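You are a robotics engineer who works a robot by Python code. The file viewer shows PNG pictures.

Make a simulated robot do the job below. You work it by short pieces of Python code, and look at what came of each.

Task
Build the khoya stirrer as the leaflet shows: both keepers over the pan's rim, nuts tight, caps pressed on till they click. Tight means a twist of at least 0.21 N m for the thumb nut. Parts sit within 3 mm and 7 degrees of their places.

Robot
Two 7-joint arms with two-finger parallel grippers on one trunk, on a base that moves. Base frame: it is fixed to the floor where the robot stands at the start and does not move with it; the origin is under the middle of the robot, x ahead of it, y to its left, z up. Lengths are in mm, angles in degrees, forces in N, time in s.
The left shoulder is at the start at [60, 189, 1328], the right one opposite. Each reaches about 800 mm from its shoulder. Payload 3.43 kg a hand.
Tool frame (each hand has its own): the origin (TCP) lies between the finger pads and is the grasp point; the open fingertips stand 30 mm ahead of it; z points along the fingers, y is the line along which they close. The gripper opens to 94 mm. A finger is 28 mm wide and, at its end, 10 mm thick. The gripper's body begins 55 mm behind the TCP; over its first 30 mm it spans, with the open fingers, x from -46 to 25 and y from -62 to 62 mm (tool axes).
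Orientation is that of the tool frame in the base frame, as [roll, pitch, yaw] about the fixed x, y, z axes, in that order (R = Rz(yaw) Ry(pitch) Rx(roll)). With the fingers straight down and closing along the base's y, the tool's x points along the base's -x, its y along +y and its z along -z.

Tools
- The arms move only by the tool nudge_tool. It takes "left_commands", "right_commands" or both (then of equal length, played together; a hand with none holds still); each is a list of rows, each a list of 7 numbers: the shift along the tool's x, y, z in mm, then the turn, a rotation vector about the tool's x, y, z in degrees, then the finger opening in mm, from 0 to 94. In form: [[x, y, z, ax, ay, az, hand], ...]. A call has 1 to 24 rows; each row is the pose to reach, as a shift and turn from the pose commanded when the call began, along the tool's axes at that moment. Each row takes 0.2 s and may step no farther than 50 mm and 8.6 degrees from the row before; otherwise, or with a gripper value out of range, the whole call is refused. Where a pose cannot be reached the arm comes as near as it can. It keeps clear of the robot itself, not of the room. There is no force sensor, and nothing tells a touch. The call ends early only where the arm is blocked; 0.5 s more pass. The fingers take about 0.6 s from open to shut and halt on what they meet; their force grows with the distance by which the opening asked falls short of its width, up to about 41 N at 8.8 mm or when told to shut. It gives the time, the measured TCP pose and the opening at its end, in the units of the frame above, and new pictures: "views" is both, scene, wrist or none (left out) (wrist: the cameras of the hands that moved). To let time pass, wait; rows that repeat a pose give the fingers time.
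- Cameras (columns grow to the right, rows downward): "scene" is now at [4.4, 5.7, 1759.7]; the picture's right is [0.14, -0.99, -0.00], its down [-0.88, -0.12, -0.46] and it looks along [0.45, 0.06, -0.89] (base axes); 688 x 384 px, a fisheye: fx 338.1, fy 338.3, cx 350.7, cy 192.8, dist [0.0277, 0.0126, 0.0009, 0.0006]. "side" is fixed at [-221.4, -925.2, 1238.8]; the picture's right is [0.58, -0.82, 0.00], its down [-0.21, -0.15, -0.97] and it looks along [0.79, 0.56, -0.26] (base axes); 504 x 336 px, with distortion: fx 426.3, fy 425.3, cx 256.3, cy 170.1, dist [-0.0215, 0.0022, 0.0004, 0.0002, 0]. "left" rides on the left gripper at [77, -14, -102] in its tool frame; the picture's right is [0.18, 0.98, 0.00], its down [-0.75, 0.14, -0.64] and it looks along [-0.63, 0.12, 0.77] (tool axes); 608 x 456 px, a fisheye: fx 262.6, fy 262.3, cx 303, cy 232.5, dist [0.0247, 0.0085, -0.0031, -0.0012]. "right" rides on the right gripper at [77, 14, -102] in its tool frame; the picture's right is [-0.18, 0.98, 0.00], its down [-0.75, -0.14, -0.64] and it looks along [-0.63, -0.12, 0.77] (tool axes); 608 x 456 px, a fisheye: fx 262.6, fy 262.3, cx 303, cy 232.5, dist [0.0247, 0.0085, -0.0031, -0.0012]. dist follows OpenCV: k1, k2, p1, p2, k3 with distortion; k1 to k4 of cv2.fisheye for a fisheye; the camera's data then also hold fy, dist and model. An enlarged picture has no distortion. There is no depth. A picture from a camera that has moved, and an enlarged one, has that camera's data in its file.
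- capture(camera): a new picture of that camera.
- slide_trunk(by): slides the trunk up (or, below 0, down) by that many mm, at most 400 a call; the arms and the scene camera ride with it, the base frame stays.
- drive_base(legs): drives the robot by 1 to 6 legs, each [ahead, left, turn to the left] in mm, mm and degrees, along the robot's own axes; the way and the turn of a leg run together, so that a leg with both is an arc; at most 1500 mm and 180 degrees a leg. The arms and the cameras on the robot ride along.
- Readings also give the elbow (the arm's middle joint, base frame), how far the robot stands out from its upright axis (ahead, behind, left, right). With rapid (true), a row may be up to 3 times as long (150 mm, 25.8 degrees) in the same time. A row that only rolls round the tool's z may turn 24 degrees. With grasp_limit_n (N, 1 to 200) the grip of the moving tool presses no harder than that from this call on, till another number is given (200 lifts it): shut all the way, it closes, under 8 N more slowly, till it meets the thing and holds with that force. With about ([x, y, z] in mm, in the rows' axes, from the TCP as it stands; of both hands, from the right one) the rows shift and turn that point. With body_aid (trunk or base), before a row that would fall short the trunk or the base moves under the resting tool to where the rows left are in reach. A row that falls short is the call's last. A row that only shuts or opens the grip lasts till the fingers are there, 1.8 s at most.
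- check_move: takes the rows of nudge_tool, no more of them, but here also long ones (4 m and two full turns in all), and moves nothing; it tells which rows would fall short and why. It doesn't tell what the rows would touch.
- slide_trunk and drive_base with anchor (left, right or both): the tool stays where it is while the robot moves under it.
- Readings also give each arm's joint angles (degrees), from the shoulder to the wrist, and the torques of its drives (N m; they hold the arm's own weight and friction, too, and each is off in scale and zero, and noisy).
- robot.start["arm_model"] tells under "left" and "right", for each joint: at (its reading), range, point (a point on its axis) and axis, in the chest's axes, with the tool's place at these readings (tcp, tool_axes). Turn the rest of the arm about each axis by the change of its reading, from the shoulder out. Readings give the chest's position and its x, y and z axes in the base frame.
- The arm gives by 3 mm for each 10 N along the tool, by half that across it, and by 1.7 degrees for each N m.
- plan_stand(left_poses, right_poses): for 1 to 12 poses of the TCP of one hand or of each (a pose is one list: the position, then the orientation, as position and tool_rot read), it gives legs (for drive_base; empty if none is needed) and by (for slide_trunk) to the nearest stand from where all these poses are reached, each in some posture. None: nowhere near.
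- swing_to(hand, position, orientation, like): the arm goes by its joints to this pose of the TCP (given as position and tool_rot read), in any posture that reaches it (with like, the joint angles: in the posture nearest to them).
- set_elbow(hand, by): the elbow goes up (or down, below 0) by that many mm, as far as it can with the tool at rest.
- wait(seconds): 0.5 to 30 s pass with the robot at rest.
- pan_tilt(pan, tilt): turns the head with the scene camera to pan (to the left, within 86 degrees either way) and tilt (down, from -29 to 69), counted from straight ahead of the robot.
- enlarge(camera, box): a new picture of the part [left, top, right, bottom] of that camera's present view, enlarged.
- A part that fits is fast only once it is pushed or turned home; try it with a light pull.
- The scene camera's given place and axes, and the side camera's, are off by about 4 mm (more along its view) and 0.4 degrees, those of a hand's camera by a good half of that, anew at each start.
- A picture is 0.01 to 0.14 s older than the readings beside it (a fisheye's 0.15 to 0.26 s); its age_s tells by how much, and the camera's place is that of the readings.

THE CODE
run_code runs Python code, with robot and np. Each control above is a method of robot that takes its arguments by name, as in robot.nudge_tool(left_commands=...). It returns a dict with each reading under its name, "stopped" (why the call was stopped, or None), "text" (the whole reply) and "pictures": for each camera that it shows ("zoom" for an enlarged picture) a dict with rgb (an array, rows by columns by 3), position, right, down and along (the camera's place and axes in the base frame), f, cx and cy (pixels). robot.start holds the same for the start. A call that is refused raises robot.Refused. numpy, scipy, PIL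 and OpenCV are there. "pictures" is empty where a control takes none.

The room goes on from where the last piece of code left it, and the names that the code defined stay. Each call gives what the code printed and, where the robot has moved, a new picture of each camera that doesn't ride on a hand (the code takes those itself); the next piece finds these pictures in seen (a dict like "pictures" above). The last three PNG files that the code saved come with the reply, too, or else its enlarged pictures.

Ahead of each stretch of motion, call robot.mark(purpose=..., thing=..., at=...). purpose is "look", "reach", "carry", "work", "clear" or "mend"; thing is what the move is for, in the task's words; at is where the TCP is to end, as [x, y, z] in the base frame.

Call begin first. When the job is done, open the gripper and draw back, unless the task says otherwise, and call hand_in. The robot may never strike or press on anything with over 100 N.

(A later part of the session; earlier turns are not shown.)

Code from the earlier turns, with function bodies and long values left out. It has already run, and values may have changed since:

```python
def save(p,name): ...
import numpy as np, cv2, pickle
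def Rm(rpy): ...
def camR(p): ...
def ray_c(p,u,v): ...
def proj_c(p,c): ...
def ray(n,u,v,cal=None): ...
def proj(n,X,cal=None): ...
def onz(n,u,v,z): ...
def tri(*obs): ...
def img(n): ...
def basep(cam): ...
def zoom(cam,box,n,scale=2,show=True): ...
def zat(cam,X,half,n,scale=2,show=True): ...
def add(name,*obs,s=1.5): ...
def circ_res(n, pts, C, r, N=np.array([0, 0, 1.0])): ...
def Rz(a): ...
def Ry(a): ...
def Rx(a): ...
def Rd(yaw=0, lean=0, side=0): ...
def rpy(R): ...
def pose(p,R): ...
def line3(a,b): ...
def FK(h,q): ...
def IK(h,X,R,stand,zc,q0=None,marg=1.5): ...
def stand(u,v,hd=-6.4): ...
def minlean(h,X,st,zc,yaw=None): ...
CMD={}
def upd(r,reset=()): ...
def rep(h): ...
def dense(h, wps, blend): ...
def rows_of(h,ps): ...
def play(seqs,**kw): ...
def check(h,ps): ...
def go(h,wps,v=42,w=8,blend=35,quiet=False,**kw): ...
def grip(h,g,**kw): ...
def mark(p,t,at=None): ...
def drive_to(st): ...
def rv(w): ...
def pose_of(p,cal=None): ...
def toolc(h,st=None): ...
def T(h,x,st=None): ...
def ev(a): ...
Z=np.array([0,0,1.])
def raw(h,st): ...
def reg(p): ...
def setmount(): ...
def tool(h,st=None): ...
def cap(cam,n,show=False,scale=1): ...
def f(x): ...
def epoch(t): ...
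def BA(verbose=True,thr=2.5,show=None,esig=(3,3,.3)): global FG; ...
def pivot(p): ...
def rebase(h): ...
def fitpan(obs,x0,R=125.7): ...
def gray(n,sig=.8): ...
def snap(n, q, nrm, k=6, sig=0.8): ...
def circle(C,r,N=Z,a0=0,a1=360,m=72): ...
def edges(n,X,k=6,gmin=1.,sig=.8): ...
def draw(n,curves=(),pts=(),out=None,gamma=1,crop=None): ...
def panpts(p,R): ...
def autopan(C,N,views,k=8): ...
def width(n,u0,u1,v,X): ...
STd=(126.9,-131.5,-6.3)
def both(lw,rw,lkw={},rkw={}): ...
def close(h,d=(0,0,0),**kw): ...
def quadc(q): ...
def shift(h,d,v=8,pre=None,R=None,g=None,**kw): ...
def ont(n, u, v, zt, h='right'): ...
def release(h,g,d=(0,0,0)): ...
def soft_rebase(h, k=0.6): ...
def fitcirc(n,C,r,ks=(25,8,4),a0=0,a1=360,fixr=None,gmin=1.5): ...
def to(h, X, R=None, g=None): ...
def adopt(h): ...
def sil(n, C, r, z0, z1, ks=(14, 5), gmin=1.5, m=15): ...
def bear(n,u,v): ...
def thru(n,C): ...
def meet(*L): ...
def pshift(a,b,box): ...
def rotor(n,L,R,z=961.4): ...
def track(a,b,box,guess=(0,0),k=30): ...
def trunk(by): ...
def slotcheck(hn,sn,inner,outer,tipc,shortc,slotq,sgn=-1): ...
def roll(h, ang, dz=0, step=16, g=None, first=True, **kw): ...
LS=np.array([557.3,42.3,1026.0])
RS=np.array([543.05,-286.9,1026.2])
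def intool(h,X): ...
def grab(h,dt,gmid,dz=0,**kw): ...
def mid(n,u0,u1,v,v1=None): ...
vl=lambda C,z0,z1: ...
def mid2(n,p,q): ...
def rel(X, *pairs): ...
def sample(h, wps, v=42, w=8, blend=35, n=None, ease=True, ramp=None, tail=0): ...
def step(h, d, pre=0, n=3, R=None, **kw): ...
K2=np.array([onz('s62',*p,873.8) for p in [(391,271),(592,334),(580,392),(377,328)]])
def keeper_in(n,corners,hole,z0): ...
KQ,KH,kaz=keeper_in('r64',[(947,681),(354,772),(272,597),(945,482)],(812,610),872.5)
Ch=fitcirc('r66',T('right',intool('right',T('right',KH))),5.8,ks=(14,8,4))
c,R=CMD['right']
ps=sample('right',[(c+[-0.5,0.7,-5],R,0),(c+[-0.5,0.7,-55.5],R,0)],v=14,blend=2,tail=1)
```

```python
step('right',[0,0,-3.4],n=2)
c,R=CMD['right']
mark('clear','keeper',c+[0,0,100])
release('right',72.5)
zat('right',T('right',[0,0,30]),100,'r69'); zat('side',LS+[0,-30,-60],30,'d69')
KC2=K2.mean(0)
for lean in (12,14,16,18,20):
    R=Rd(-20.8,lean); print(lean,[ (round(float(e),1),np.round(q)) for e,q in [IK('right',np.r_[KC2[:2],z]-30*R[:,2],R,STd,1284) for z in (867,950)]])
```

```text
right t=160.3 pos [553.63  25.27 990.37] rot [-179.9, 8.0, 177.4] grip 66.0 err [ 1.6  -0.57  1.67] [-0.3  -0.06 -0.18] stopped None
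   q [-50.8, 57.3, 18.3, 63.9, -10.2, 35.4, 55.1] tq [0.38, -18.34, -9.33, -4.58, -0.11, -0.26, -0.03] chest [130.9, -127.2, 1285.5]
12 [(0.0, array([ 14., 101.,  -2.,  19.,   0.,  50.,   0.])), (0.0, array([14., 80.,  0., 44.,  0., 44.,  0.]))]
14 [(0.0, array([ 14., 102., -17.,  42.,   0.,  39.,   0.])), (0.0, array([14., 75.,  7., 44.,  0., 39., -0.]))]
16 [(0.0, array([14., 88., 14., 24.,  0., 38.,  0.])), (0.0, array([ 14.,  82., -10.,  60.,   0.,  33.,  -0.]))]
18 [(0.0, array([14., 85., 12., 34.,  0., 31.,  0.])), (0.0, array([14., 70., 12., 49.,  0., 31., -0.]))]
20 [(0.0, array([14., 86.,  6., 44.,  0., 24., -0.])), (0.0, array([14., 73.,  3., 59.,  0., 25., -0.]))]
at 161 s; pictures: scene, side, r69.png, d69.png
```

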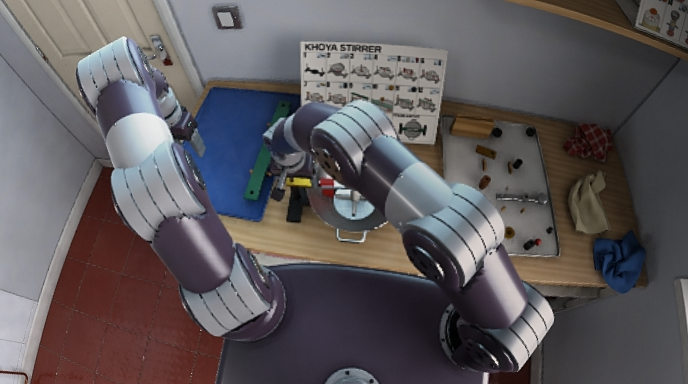

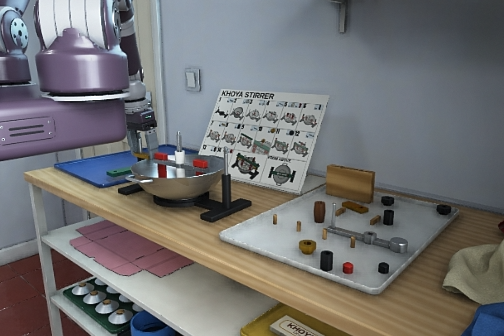

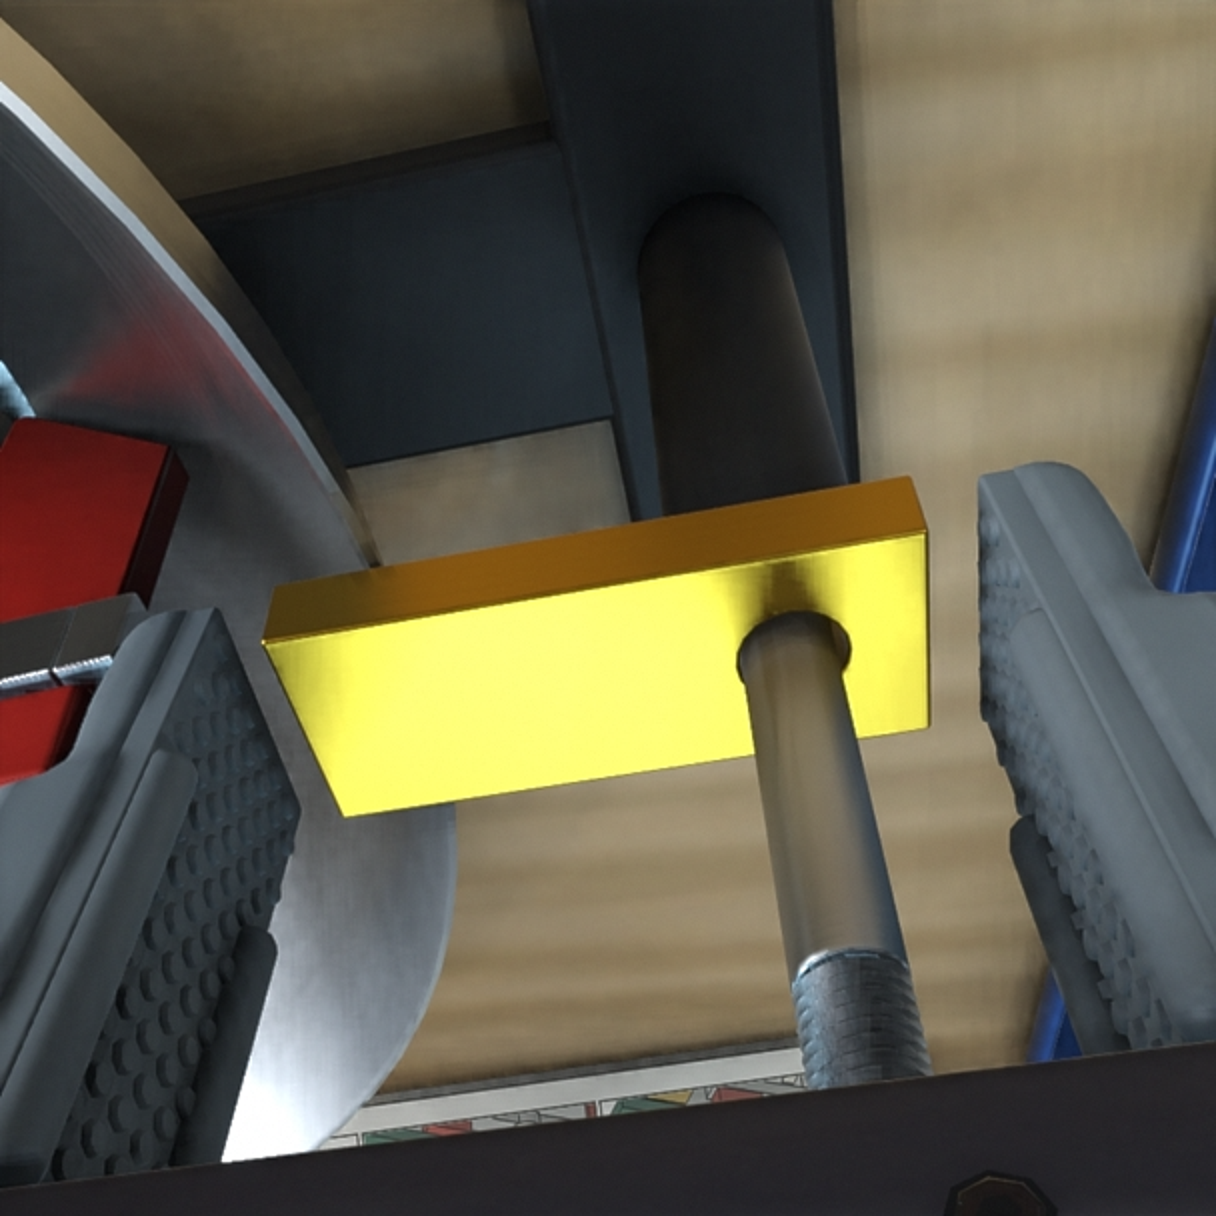

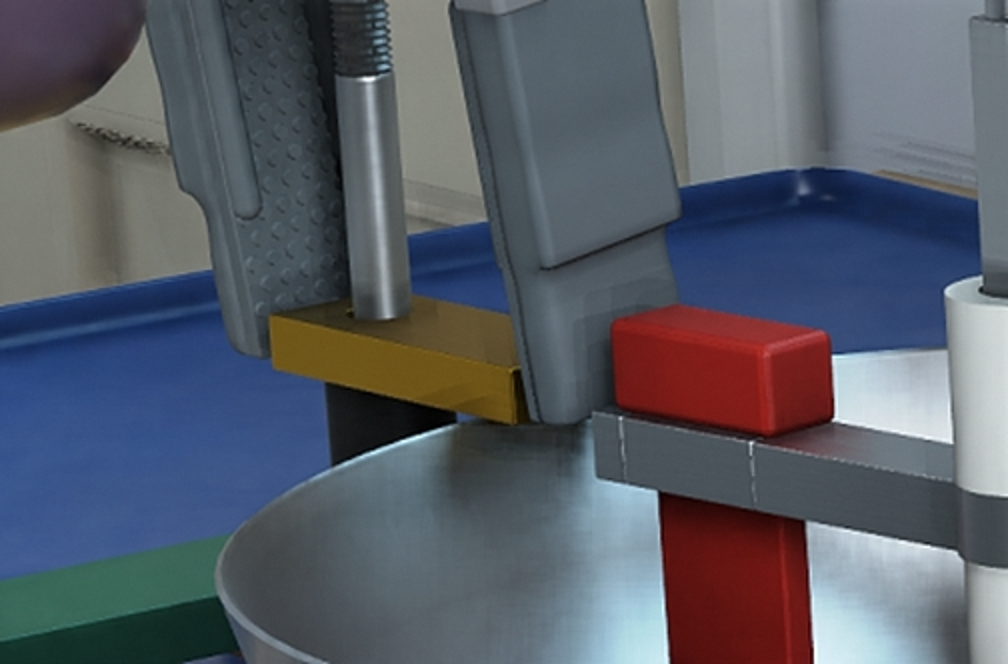

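```python
soft_rebase('right',.5)
c,R=CMD['right']
Rk=Rd(-20.8,14)
Hk=np.r_[KC2[:2],882]-30*Rk[:,2]+[0,0.8,0]
wps=[(c+[0,0,105],R,74),(np.array([600,-120,1100]),Rd(-8,10),78),(np.array([660,-360,1050]),Rd(-16,13),82),(Hk+[-4,15,65],Rk,84),(Hk,Rk,84)]
ps=sample('right',wps,v=44,w=8,blend=35,tail=1); print(len(ps),check('right',ps+[(Hk-[0,0,15],Rk,84)])['text'])
for p in ps: print(np.round(p[0]+30*p[1][:,2]),end=' ')
mark('reach','keeper',Hk)
play({'right':ps}); rep('right')
zat('scene',[550,-60,975],48,'s70'); zat('right',KC2,100,'r70'); zat('side',KC2+[0,0,10],36,'d70')
```

```text
22 every row is in reach
[557.  26. 970.] [557.  26. 999.] [ 557.   24. 1042.] [ 568.   -7. 1066.] [ 581.  -48. 1067.] [ 595.  -90. 1069.] [ 608. -132. 1067.] [ 619. -173. 1060.] [ 629. -215. 1051.] [ 640. -256. 1042.] [ 650. -298. 1034.] [ 661. -339. 1025.] [ 674. -379. 1013.] [ 689. -417.  996.] [ 704. -454.  979.] [ 719. -492.  962.] [ 731. -523.  936.] [ 734. -533.  908.] [ 735. -537.  891.] [ 736. -539.  884.] [ 736. -539.  882.] [ 736. -539.  882.] right t=166.1 pos [ 728.15 -537.56  912.28] rot [179.9, 14.0, 159.3] grip 84.4 err [-0.91 -1.13  1.17] [ 0.14 -0.08  0.09] stopped None
   q [14.5, 87.3, 5.6, 35.1, 0.4, 37.9, -0.5] tq [0.86, -20.02, -9.35, -5.25, -0.04, -0.45, -0.03] chest [131.4, -129.2, 1285.6]
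at 166 s; pictures: scene, side, s70.png, r70.png, d70.png
```

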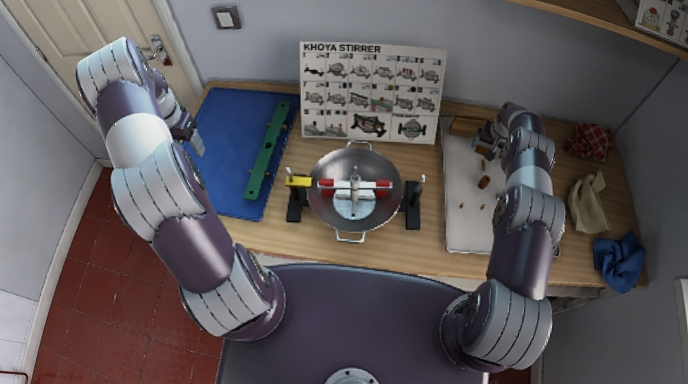

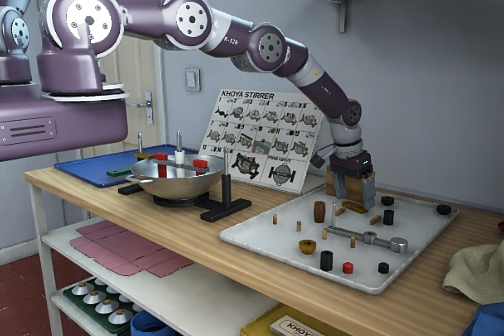

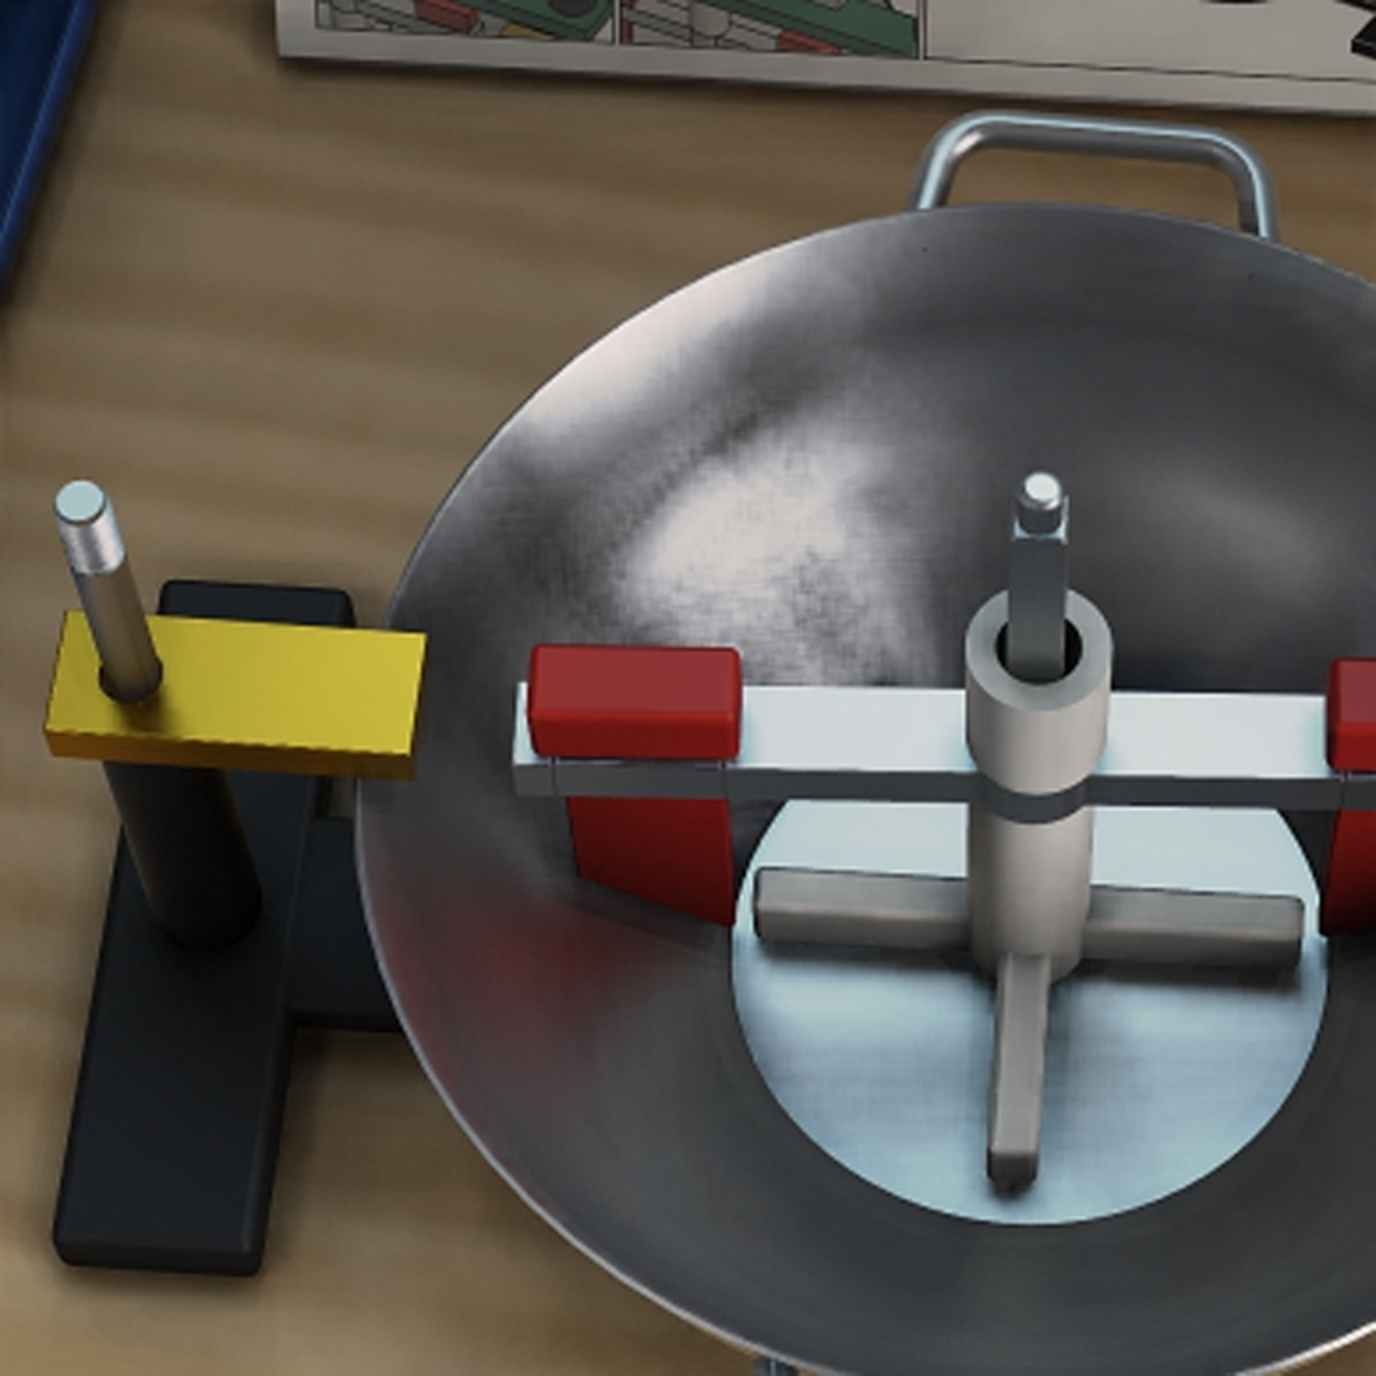

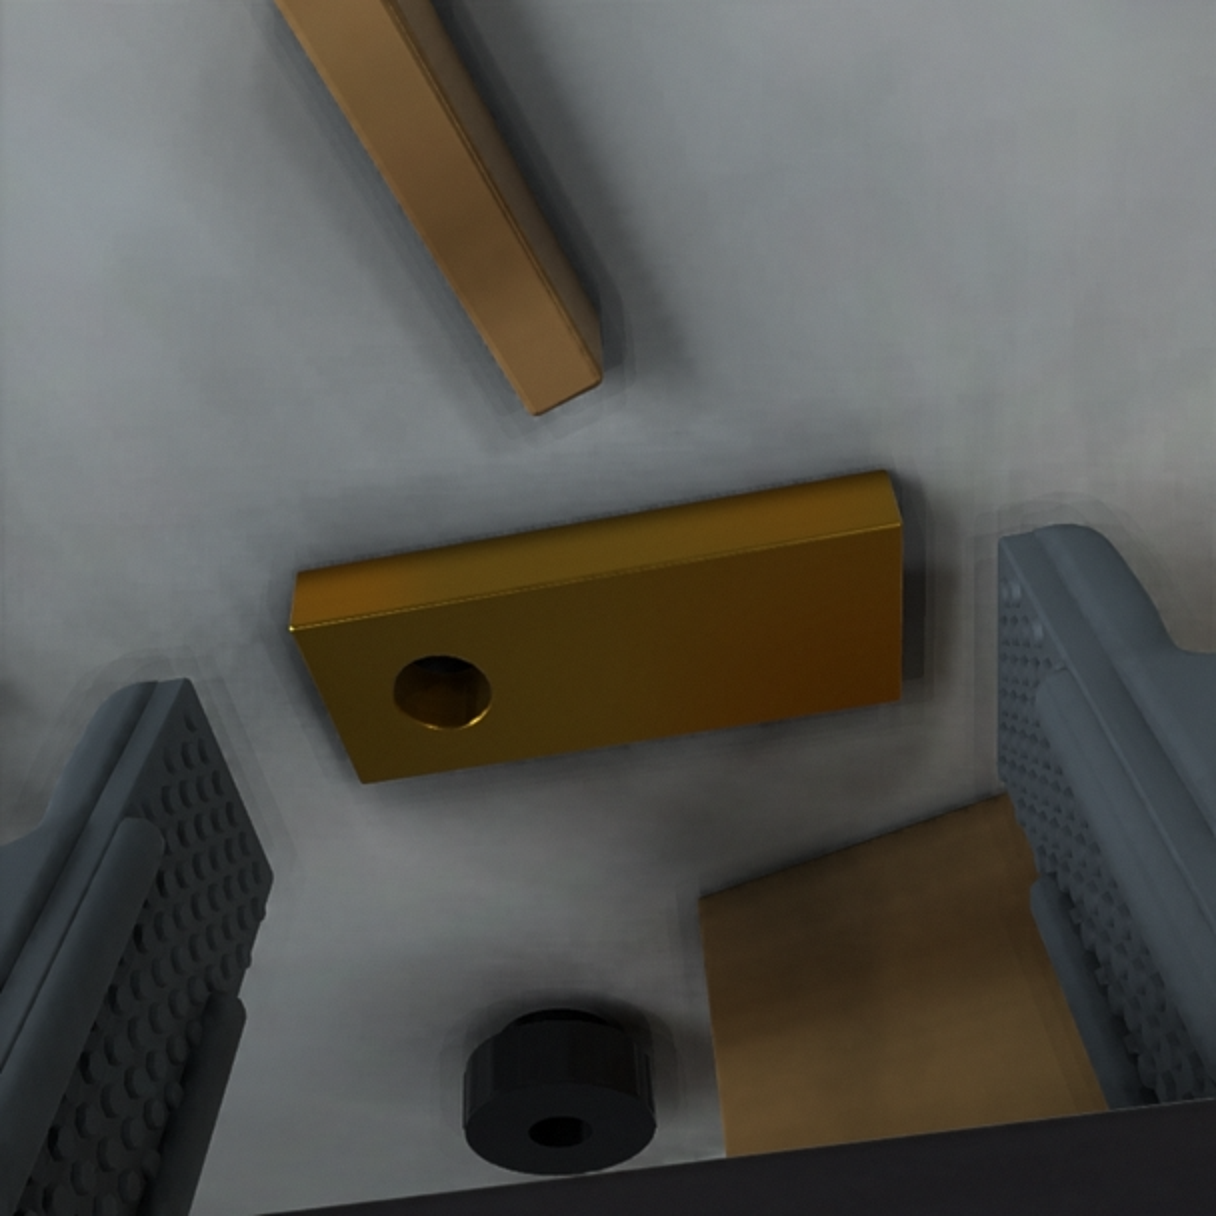

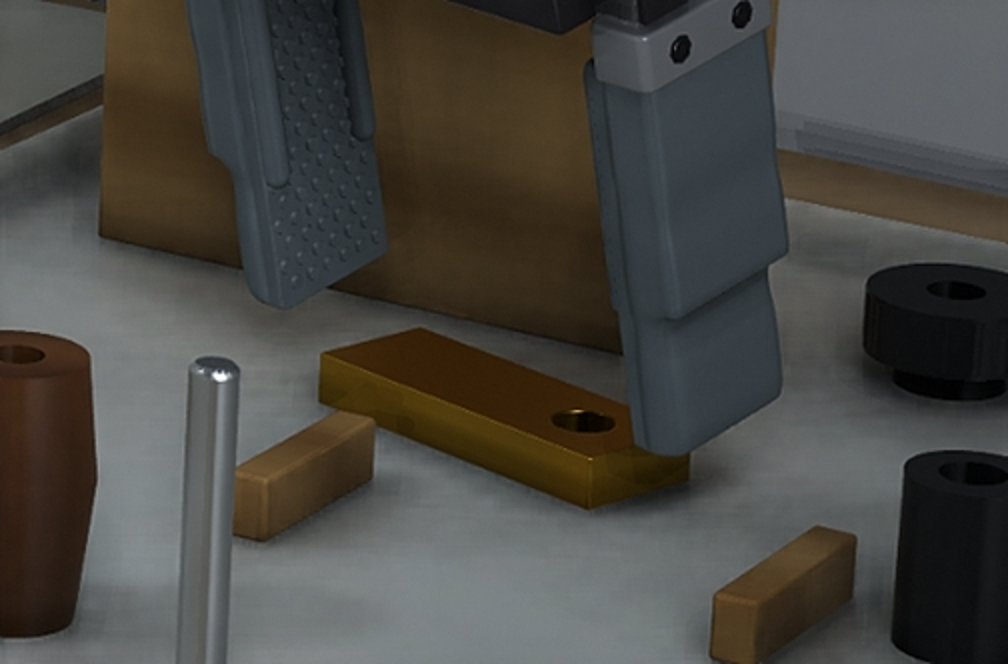

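```python
for a,b in [((902,699),(420,328)),((292,628),(589,458)),((902,523),(321,354)),((886,470),(320,402)),((298,573),(588,509))]: print(tri(('r70',*a),('d70',*b)))
Q=np.array([onz('r70',*a,873.2) for a in [(902,699),(363,783),(291,628),(902,523)]]); print(Q.mean(0),np.linalg.norm(Q[0]-Q[1]),np.linalg.norm(Q[2]-Q[3]))
print('tip centre',T('right',[0,0,30])); print([intool('right',q) for q in Q])
for a,b in [((1000,537),(285,309)),((999,780),(387,254)),((189,678),(635,440))]:
    X,e=tri(('r70',*a),('d70',*b)); print('finger corner',X,e,intool('right',X))
```

```text
(array([ 760.89, -512.91,  872.48]), array([0.1, 0.1]))
(array([ 712.25, -565.88,  873.05]), array([0.16, 0.16]))
(array([ 736.91, -503.86,  872.49]), array([0.02, 0.02]))
(array([ 737.01, -504.  ,  863.06]), array([0.07, 0.07]))
(array([ 712.34, -566.16,  863.49]), array([0.05, 0.05]))
[ 736.2  -539.46  873.2 ] 66.90321017830367 66.74826698804237
tip centre [ 734.98 -540.05  883.18]
[array([-11.18,  34.37,  43.18]), array([-10.5 , -32.53,  42.82]), array([ 14.12, -32.37,  36.66]), array([13.62, 34.37, 36.98])]
finger corner [ 738.86 -495.37  878.99] [0.06 0.06] [12.85 43.16 31.23]
finger corner [ 765.14 -504.76  885.13] [1.32 1.32] [-15.71  43.68  32.04]
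finger corner [ 707.63 -575.56  879.72] [0.05 0.05] [ 13.45 -42.9   30.08]
at 166 s; pictures: none, as the robot has not moved
```

```python
c,R=CMD['right']; c2=c+2.3*ev(-20.8)+0.8*ev(69.2)+[0,0,-14.7]
mark('reach','keeper',c2)
play({'right':[(c+(c2-c)*.6,R,81),(c+(c2-c)*.97,R,78),(c2,R,75),(c2,R,0)]}); rep('right')
zat('right',KC2,100,'r71'); zat('side',KC2+[0,0,10],36,'d71')
```

```text
right t=168.0 pos [ 731.06 -536.8   897.22] rot [180.0, 14.3, 159.2] grip 66.2 err [-0.44 -0.31  0.81] [-0.11 -0.23  0.1 ] stopped None
   q [14.4, 92.8, 2.8, 30.5, 0.1, 39.6, -0.1] tq [1.3, -18.58, -8.07, -4.24, -0.05, -0.26, -0.08] chest [131.1, -129.0, 1285.6]
at 168 s; pictures: scene, side, r71.png, d71.png
```

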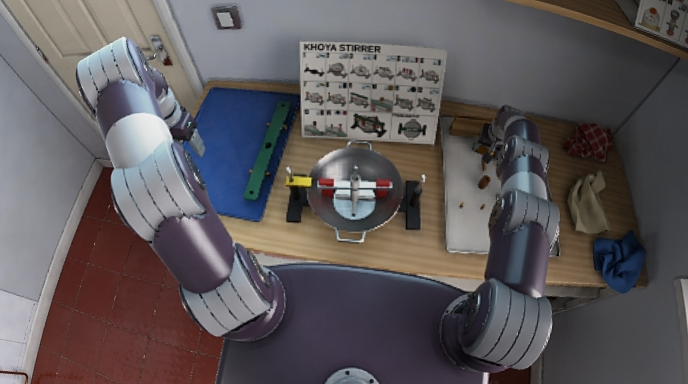

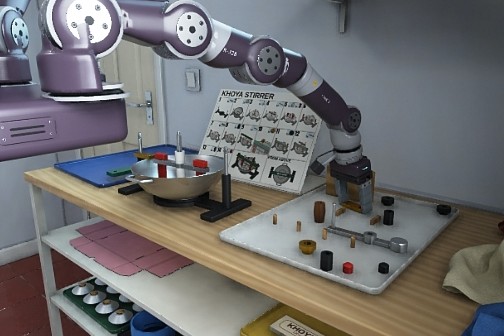

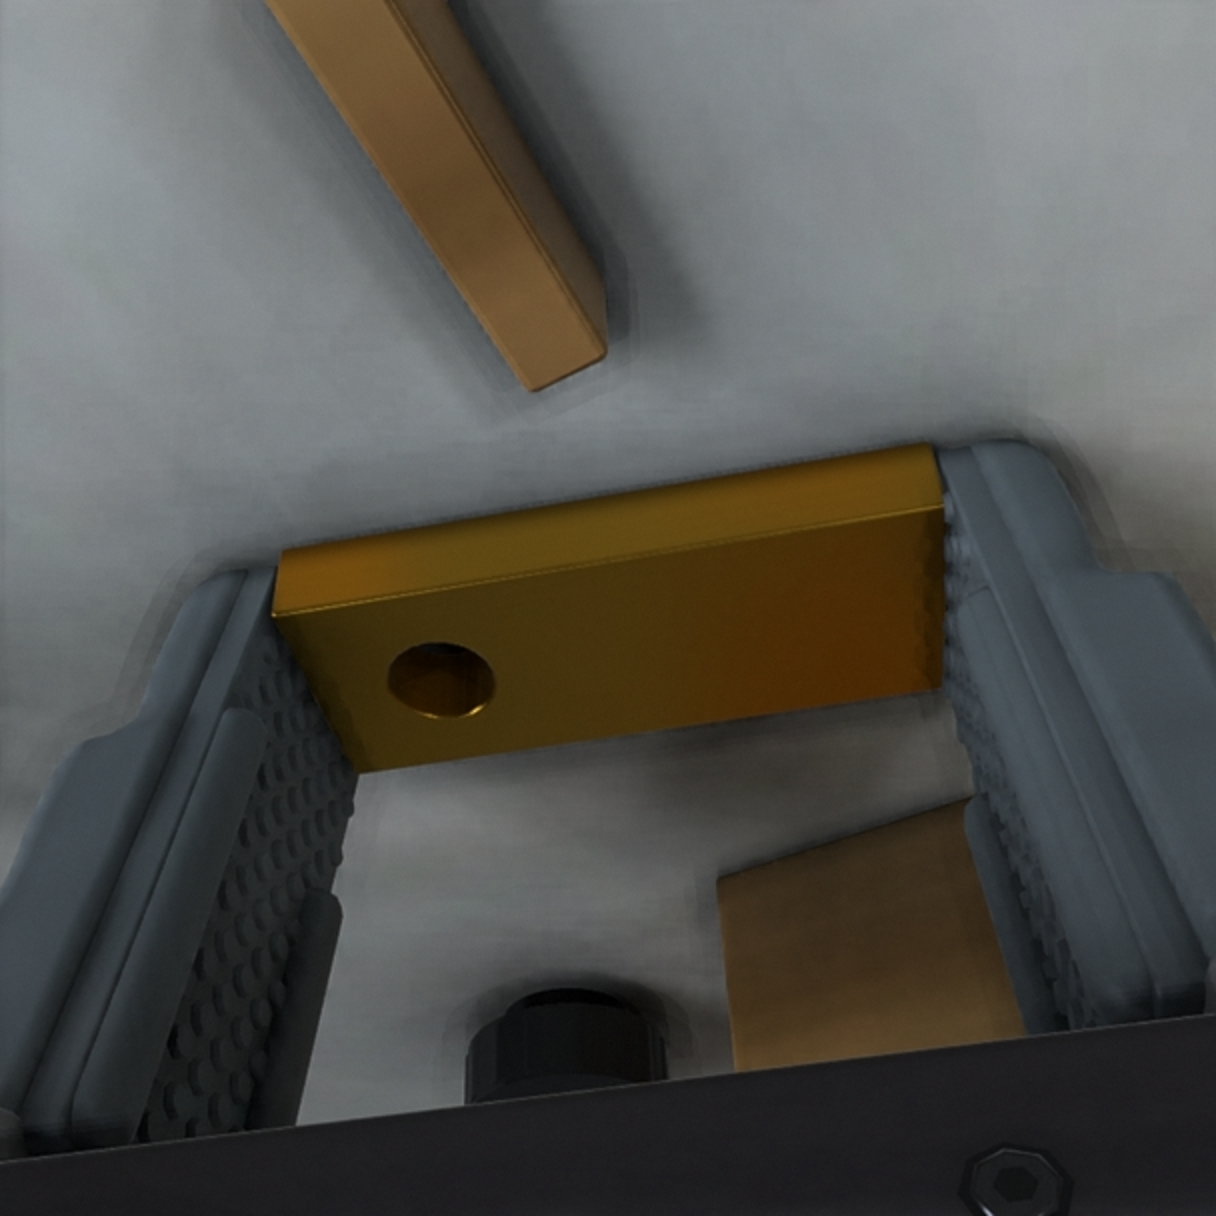

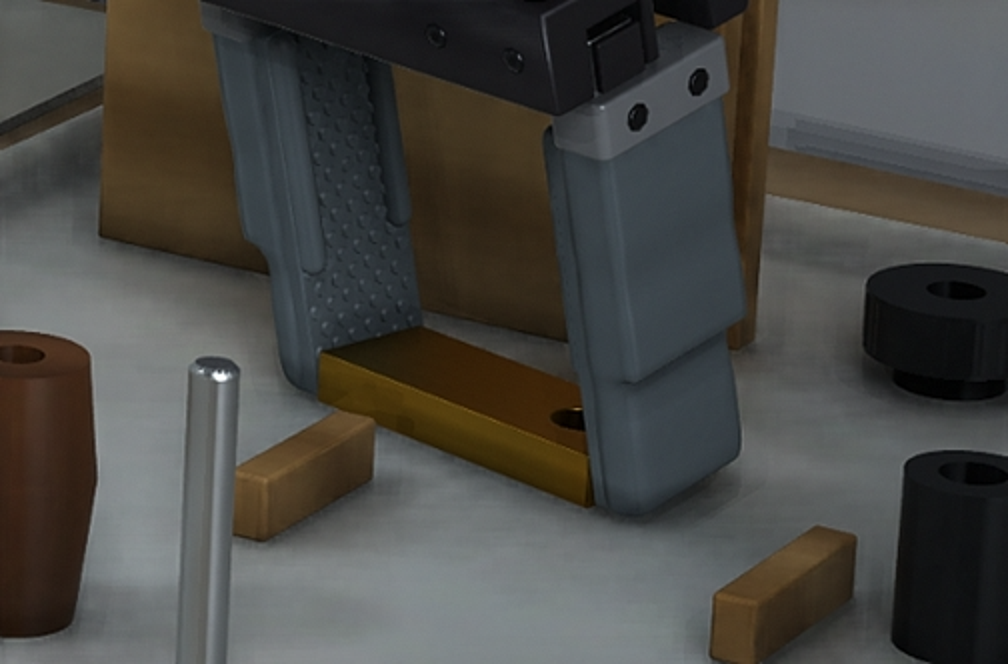

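```python
KQ,KH,kaz=keeper_in('r71',[(942,686),(358,773),(273,614),(944,506)],(441,680),872.8); print(KQ,KH)
soft_rebase('right',.6)
c,R=CMD['right']; Rp=Rz(-92.5-kaz)@R
H=np.r_[RS[:2],1026.2+9+7]-Rp@KH+[0,0.8,0]; print(H)
wps=[(c+[-2,2,80],R,0),(np.array([610,-385,1080]),Rd(-9,14),0),(H+[2,-3,34],Rp,0),(H,Rp,0)]
ps=sample('right',wps,v=38,blend=25,tail=1); print(len(ps),check('right',ps+[(H-[0,0,z],Rp,0) for z in (40,75)])['text'])
for p in ps: print(np.round(p[0]+30*p[1][:,2]),end=' ')
mark('carry','keeper',H)
play({'right':ps}); rep('right')
zat('scene',RS+[0,0,-10],36,'s72'); zat('right',RS+[0,15,5],85,'r72'); zat('side',RS+[0,10,0],30,'d72')
```

```text
L 66.74646549972405 z 872.8716988601207 hole [ 730.02 -557.72  872.87] 5.641618400006839 0.2583906855709091 az -111.24048990848439 widths 25.582623678641816 25.780265820686804
[[-13.13  33.16  28.44]
 [-12.61 -33.53  28.34]
 [ 12.37 -33.55  21.99]
 [ 11.66  33.15  22.14]] [ -0.23 -19.93  25.19]
[ 537.37 -265.95 1066.56]
17 every row is in reach
[ 738. -540.  877.] [ 737. -539.  901.] [ 735. -536.  939.] [ 718. -515.  963.] [ 698. -489.  981.] [ 677. -462.  999.] [ 657. -436. 1017.] [ 636. -410. 1035.] [ 616. -382. 1050.] [ 596. -351. 1057.] [ 577. -319. 1063.] [ 558. -287. 1068.] [ 546. -269. 1060.] [ 545. -267. 1045.] [ 545. -266. 1039.] [ 545. -266. 1038.] [ 545. -266. 1037.] right t=172.3 pos [ 536.63 -266.73 1065.99] rot [179.9, 14.0, 177.6] grip 66.2 err [-0.73 -0.78 -0.57] [ 0.18  0.05 -0.19] stopped None
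   q [-16.5, 14.7, 40.2, 102.9, -18.2, 8.8, 29.9] tq [1.44, -12.04, -8.47, -3.81, 0.0, -0.54, -0.07] chest [131.6, -128.9, 1285.7]
at 172 s; pictures: scene, side, s72.png, r72.png, d72.png
```

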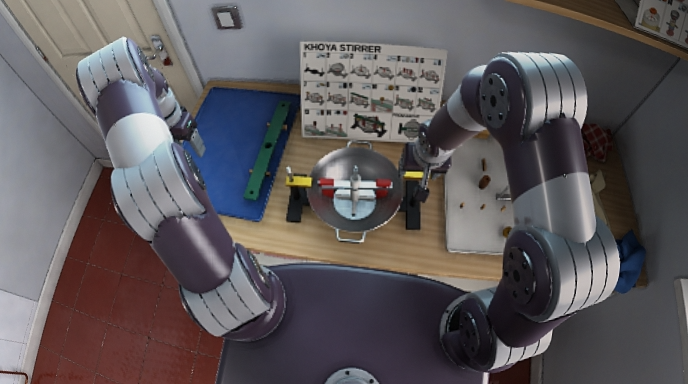

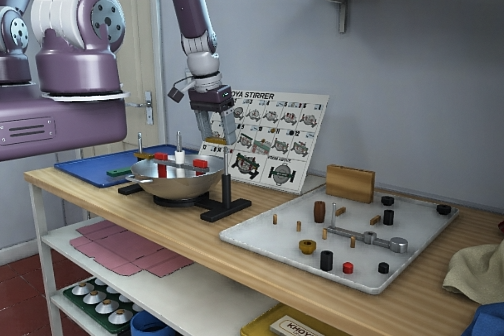

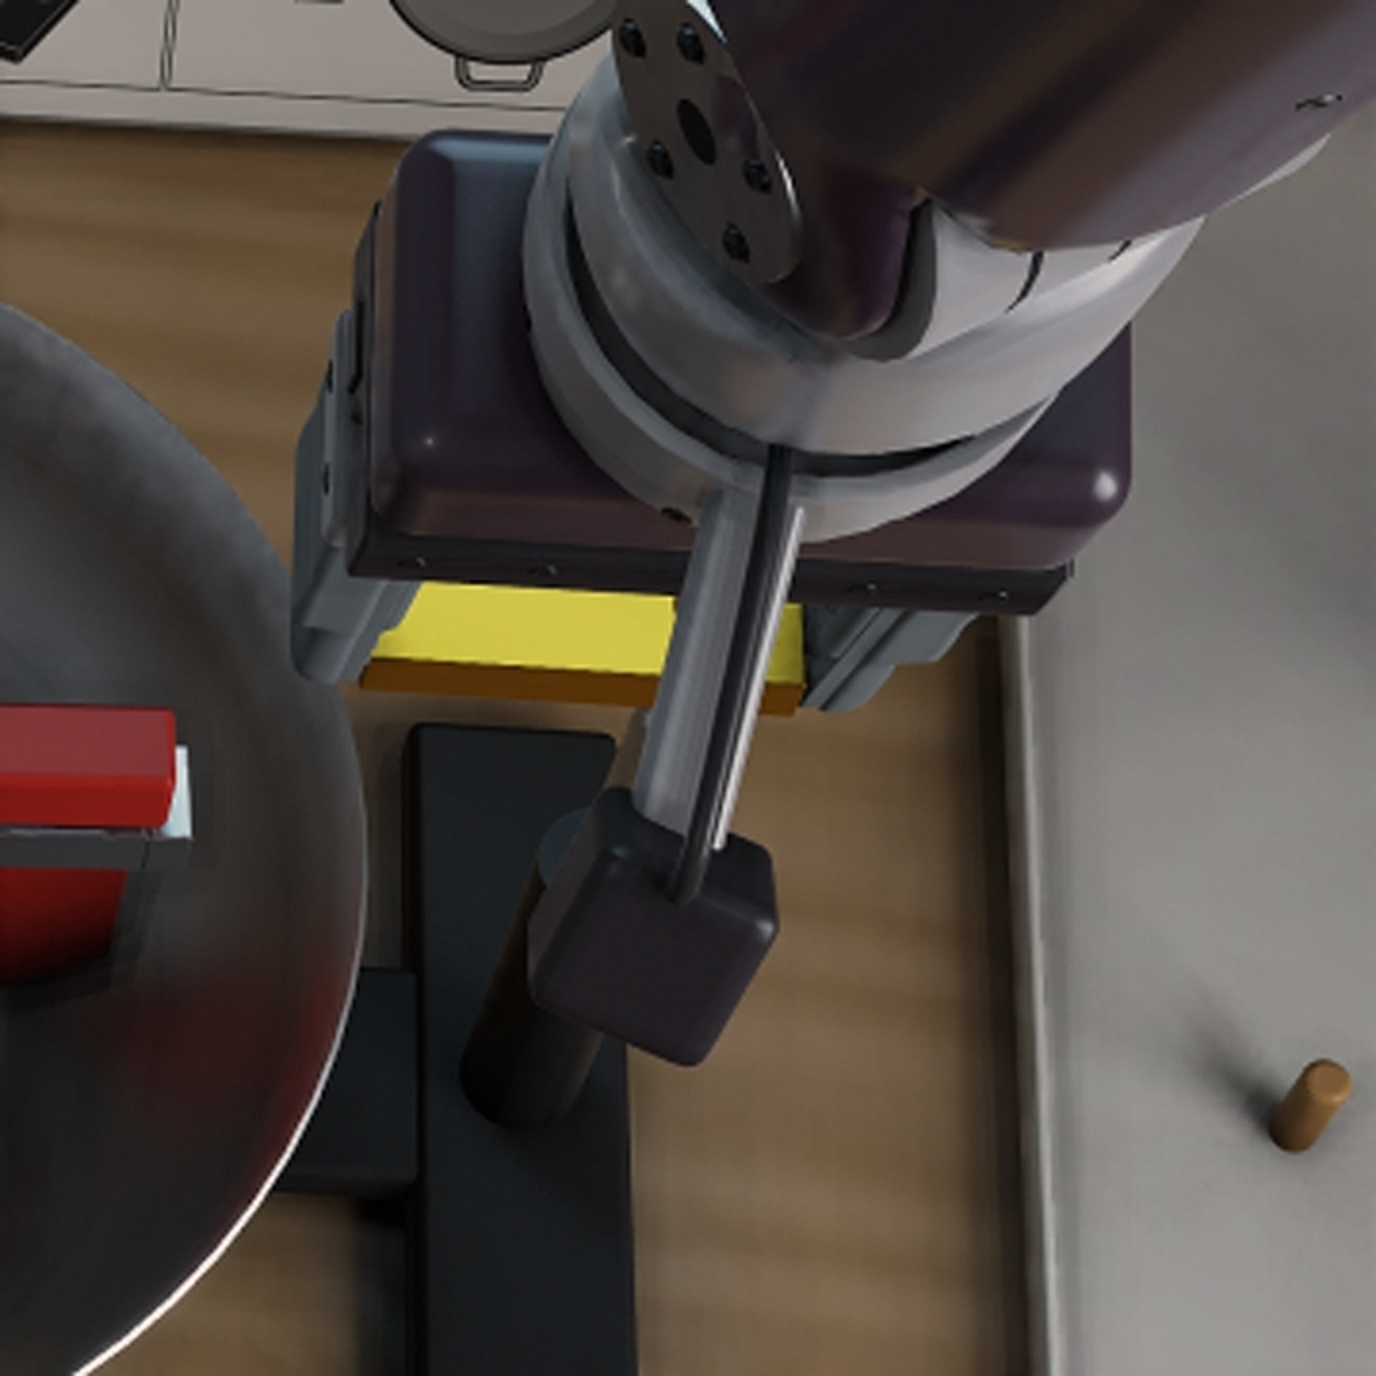

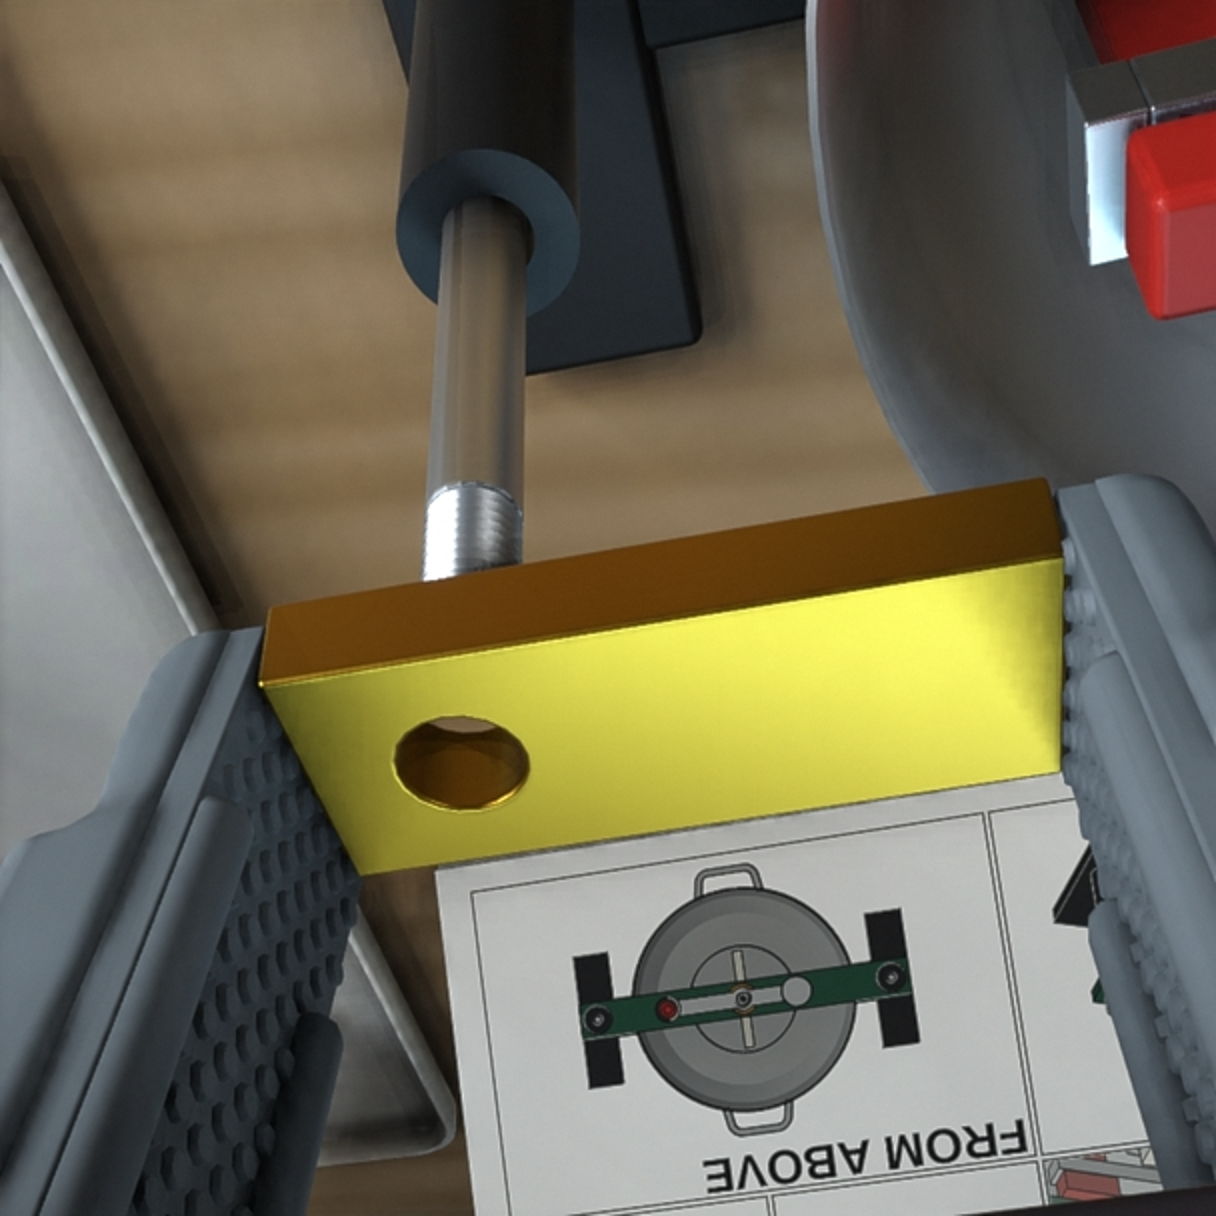

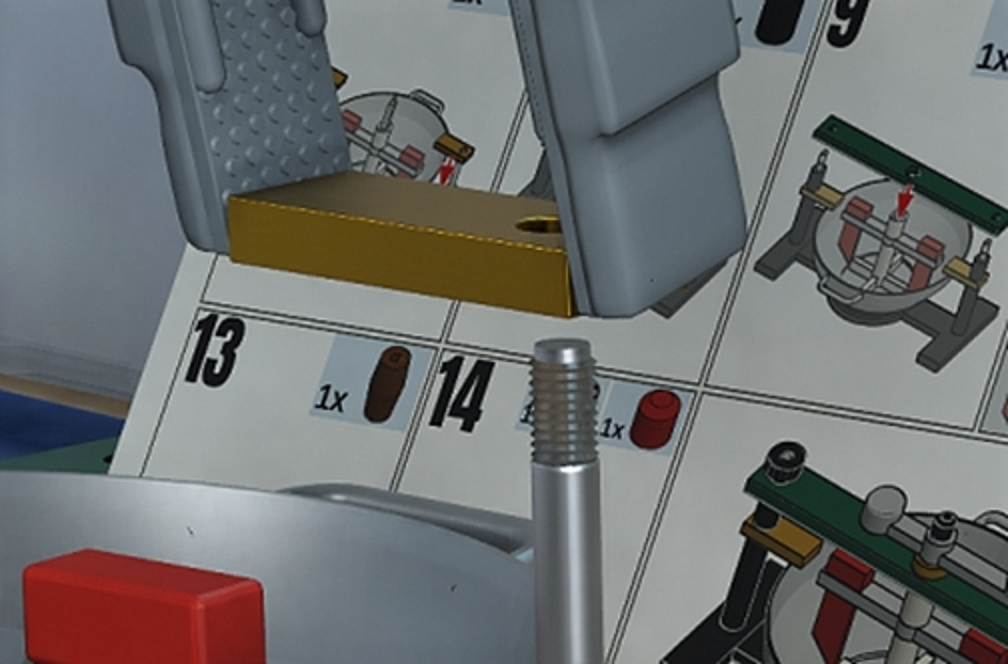

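```python
A=tri(('r72',1063,557),('d72',229,197));B=tri(('r72',261,684),('d72',567,253));print(A,B)
u=B[0]-A[0];L=np.linalg.norm(u);u/=L;n=np.cross(Z,u);n*=np.sign(n[0]);Hh=B[0]-13.6*u+12.6*n;print(L,Hh,proj('d72',Hh))
Ch=fitcirc('r72',onz('r72',462,762,Hh[2]),5.8,ks=(8,4)); print(Ch,proj('d72',Ch[0]),proj('d72',circle(Ch[0],Ch[1]))[:,0].min())
st=sil('d72',RS,4.8,990,1006)
d=rel(RS,(thru('r72',Ch[0]),mid2('r72',(424,550),(522,545))),(bear('d72',555,226),st))
d=rel(RS,(thru('r72',Ch[0]),mid2('r72',(424,550),(522,545))),(thru('d72',Ch[0]),st))
```

```text
(array([ 531.05, -233.91, 1043.66]), array([0.46, 0.46])) (array([ 528.39, -299.71, 1042.88]), array([0.67, 0.67]))
65.8618549595645 [ 541.53 -286.63 1043.04] [551.57 230.21]
(array([ 540.9 , -286.25, 1043.04]), np.float64(5.9267747913643065), 66, np.float64(0.2954131842711885)) [546.67 230.63] 505.0528642817171
  sil d72 r 4.94 mad [0.04 0.04] 30
offsets [ 0.35 -0.5 ] -> shift [0.85 0.07] res [0. 0.]
offsets [ 0.35 -1.7 ] -> shift [ 2.16 -0.41] res [-0.  0.]
at 172 s; pictures: none, as the robot has not moved
```

```python
step('right',[0.6,0.2,-11])
zat('right',RS+[0,15,5],85,'r73'); zat('side',RS+[0,10,0],30,'d73')
```

```text
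right t=173.6 pos [ 539.12 -265.91 1056.14] rot [179.9, 14.0, 177.6] grip 66.2 err [ 1.16 -0.15  0.57] [ 0.21  0.08 -0.08] stopped None
   q [-16.8, 15.1, 42.7, 100.8, -20.7, 7.9, 32.8] tq [1.36, -12.75, -8.0, -3.43, -0.08, -0.53, -0.05] chest [131.9, -128.8, 1285.7]
at 174 s; pictures: scene, side, r73.png, d73.png
```

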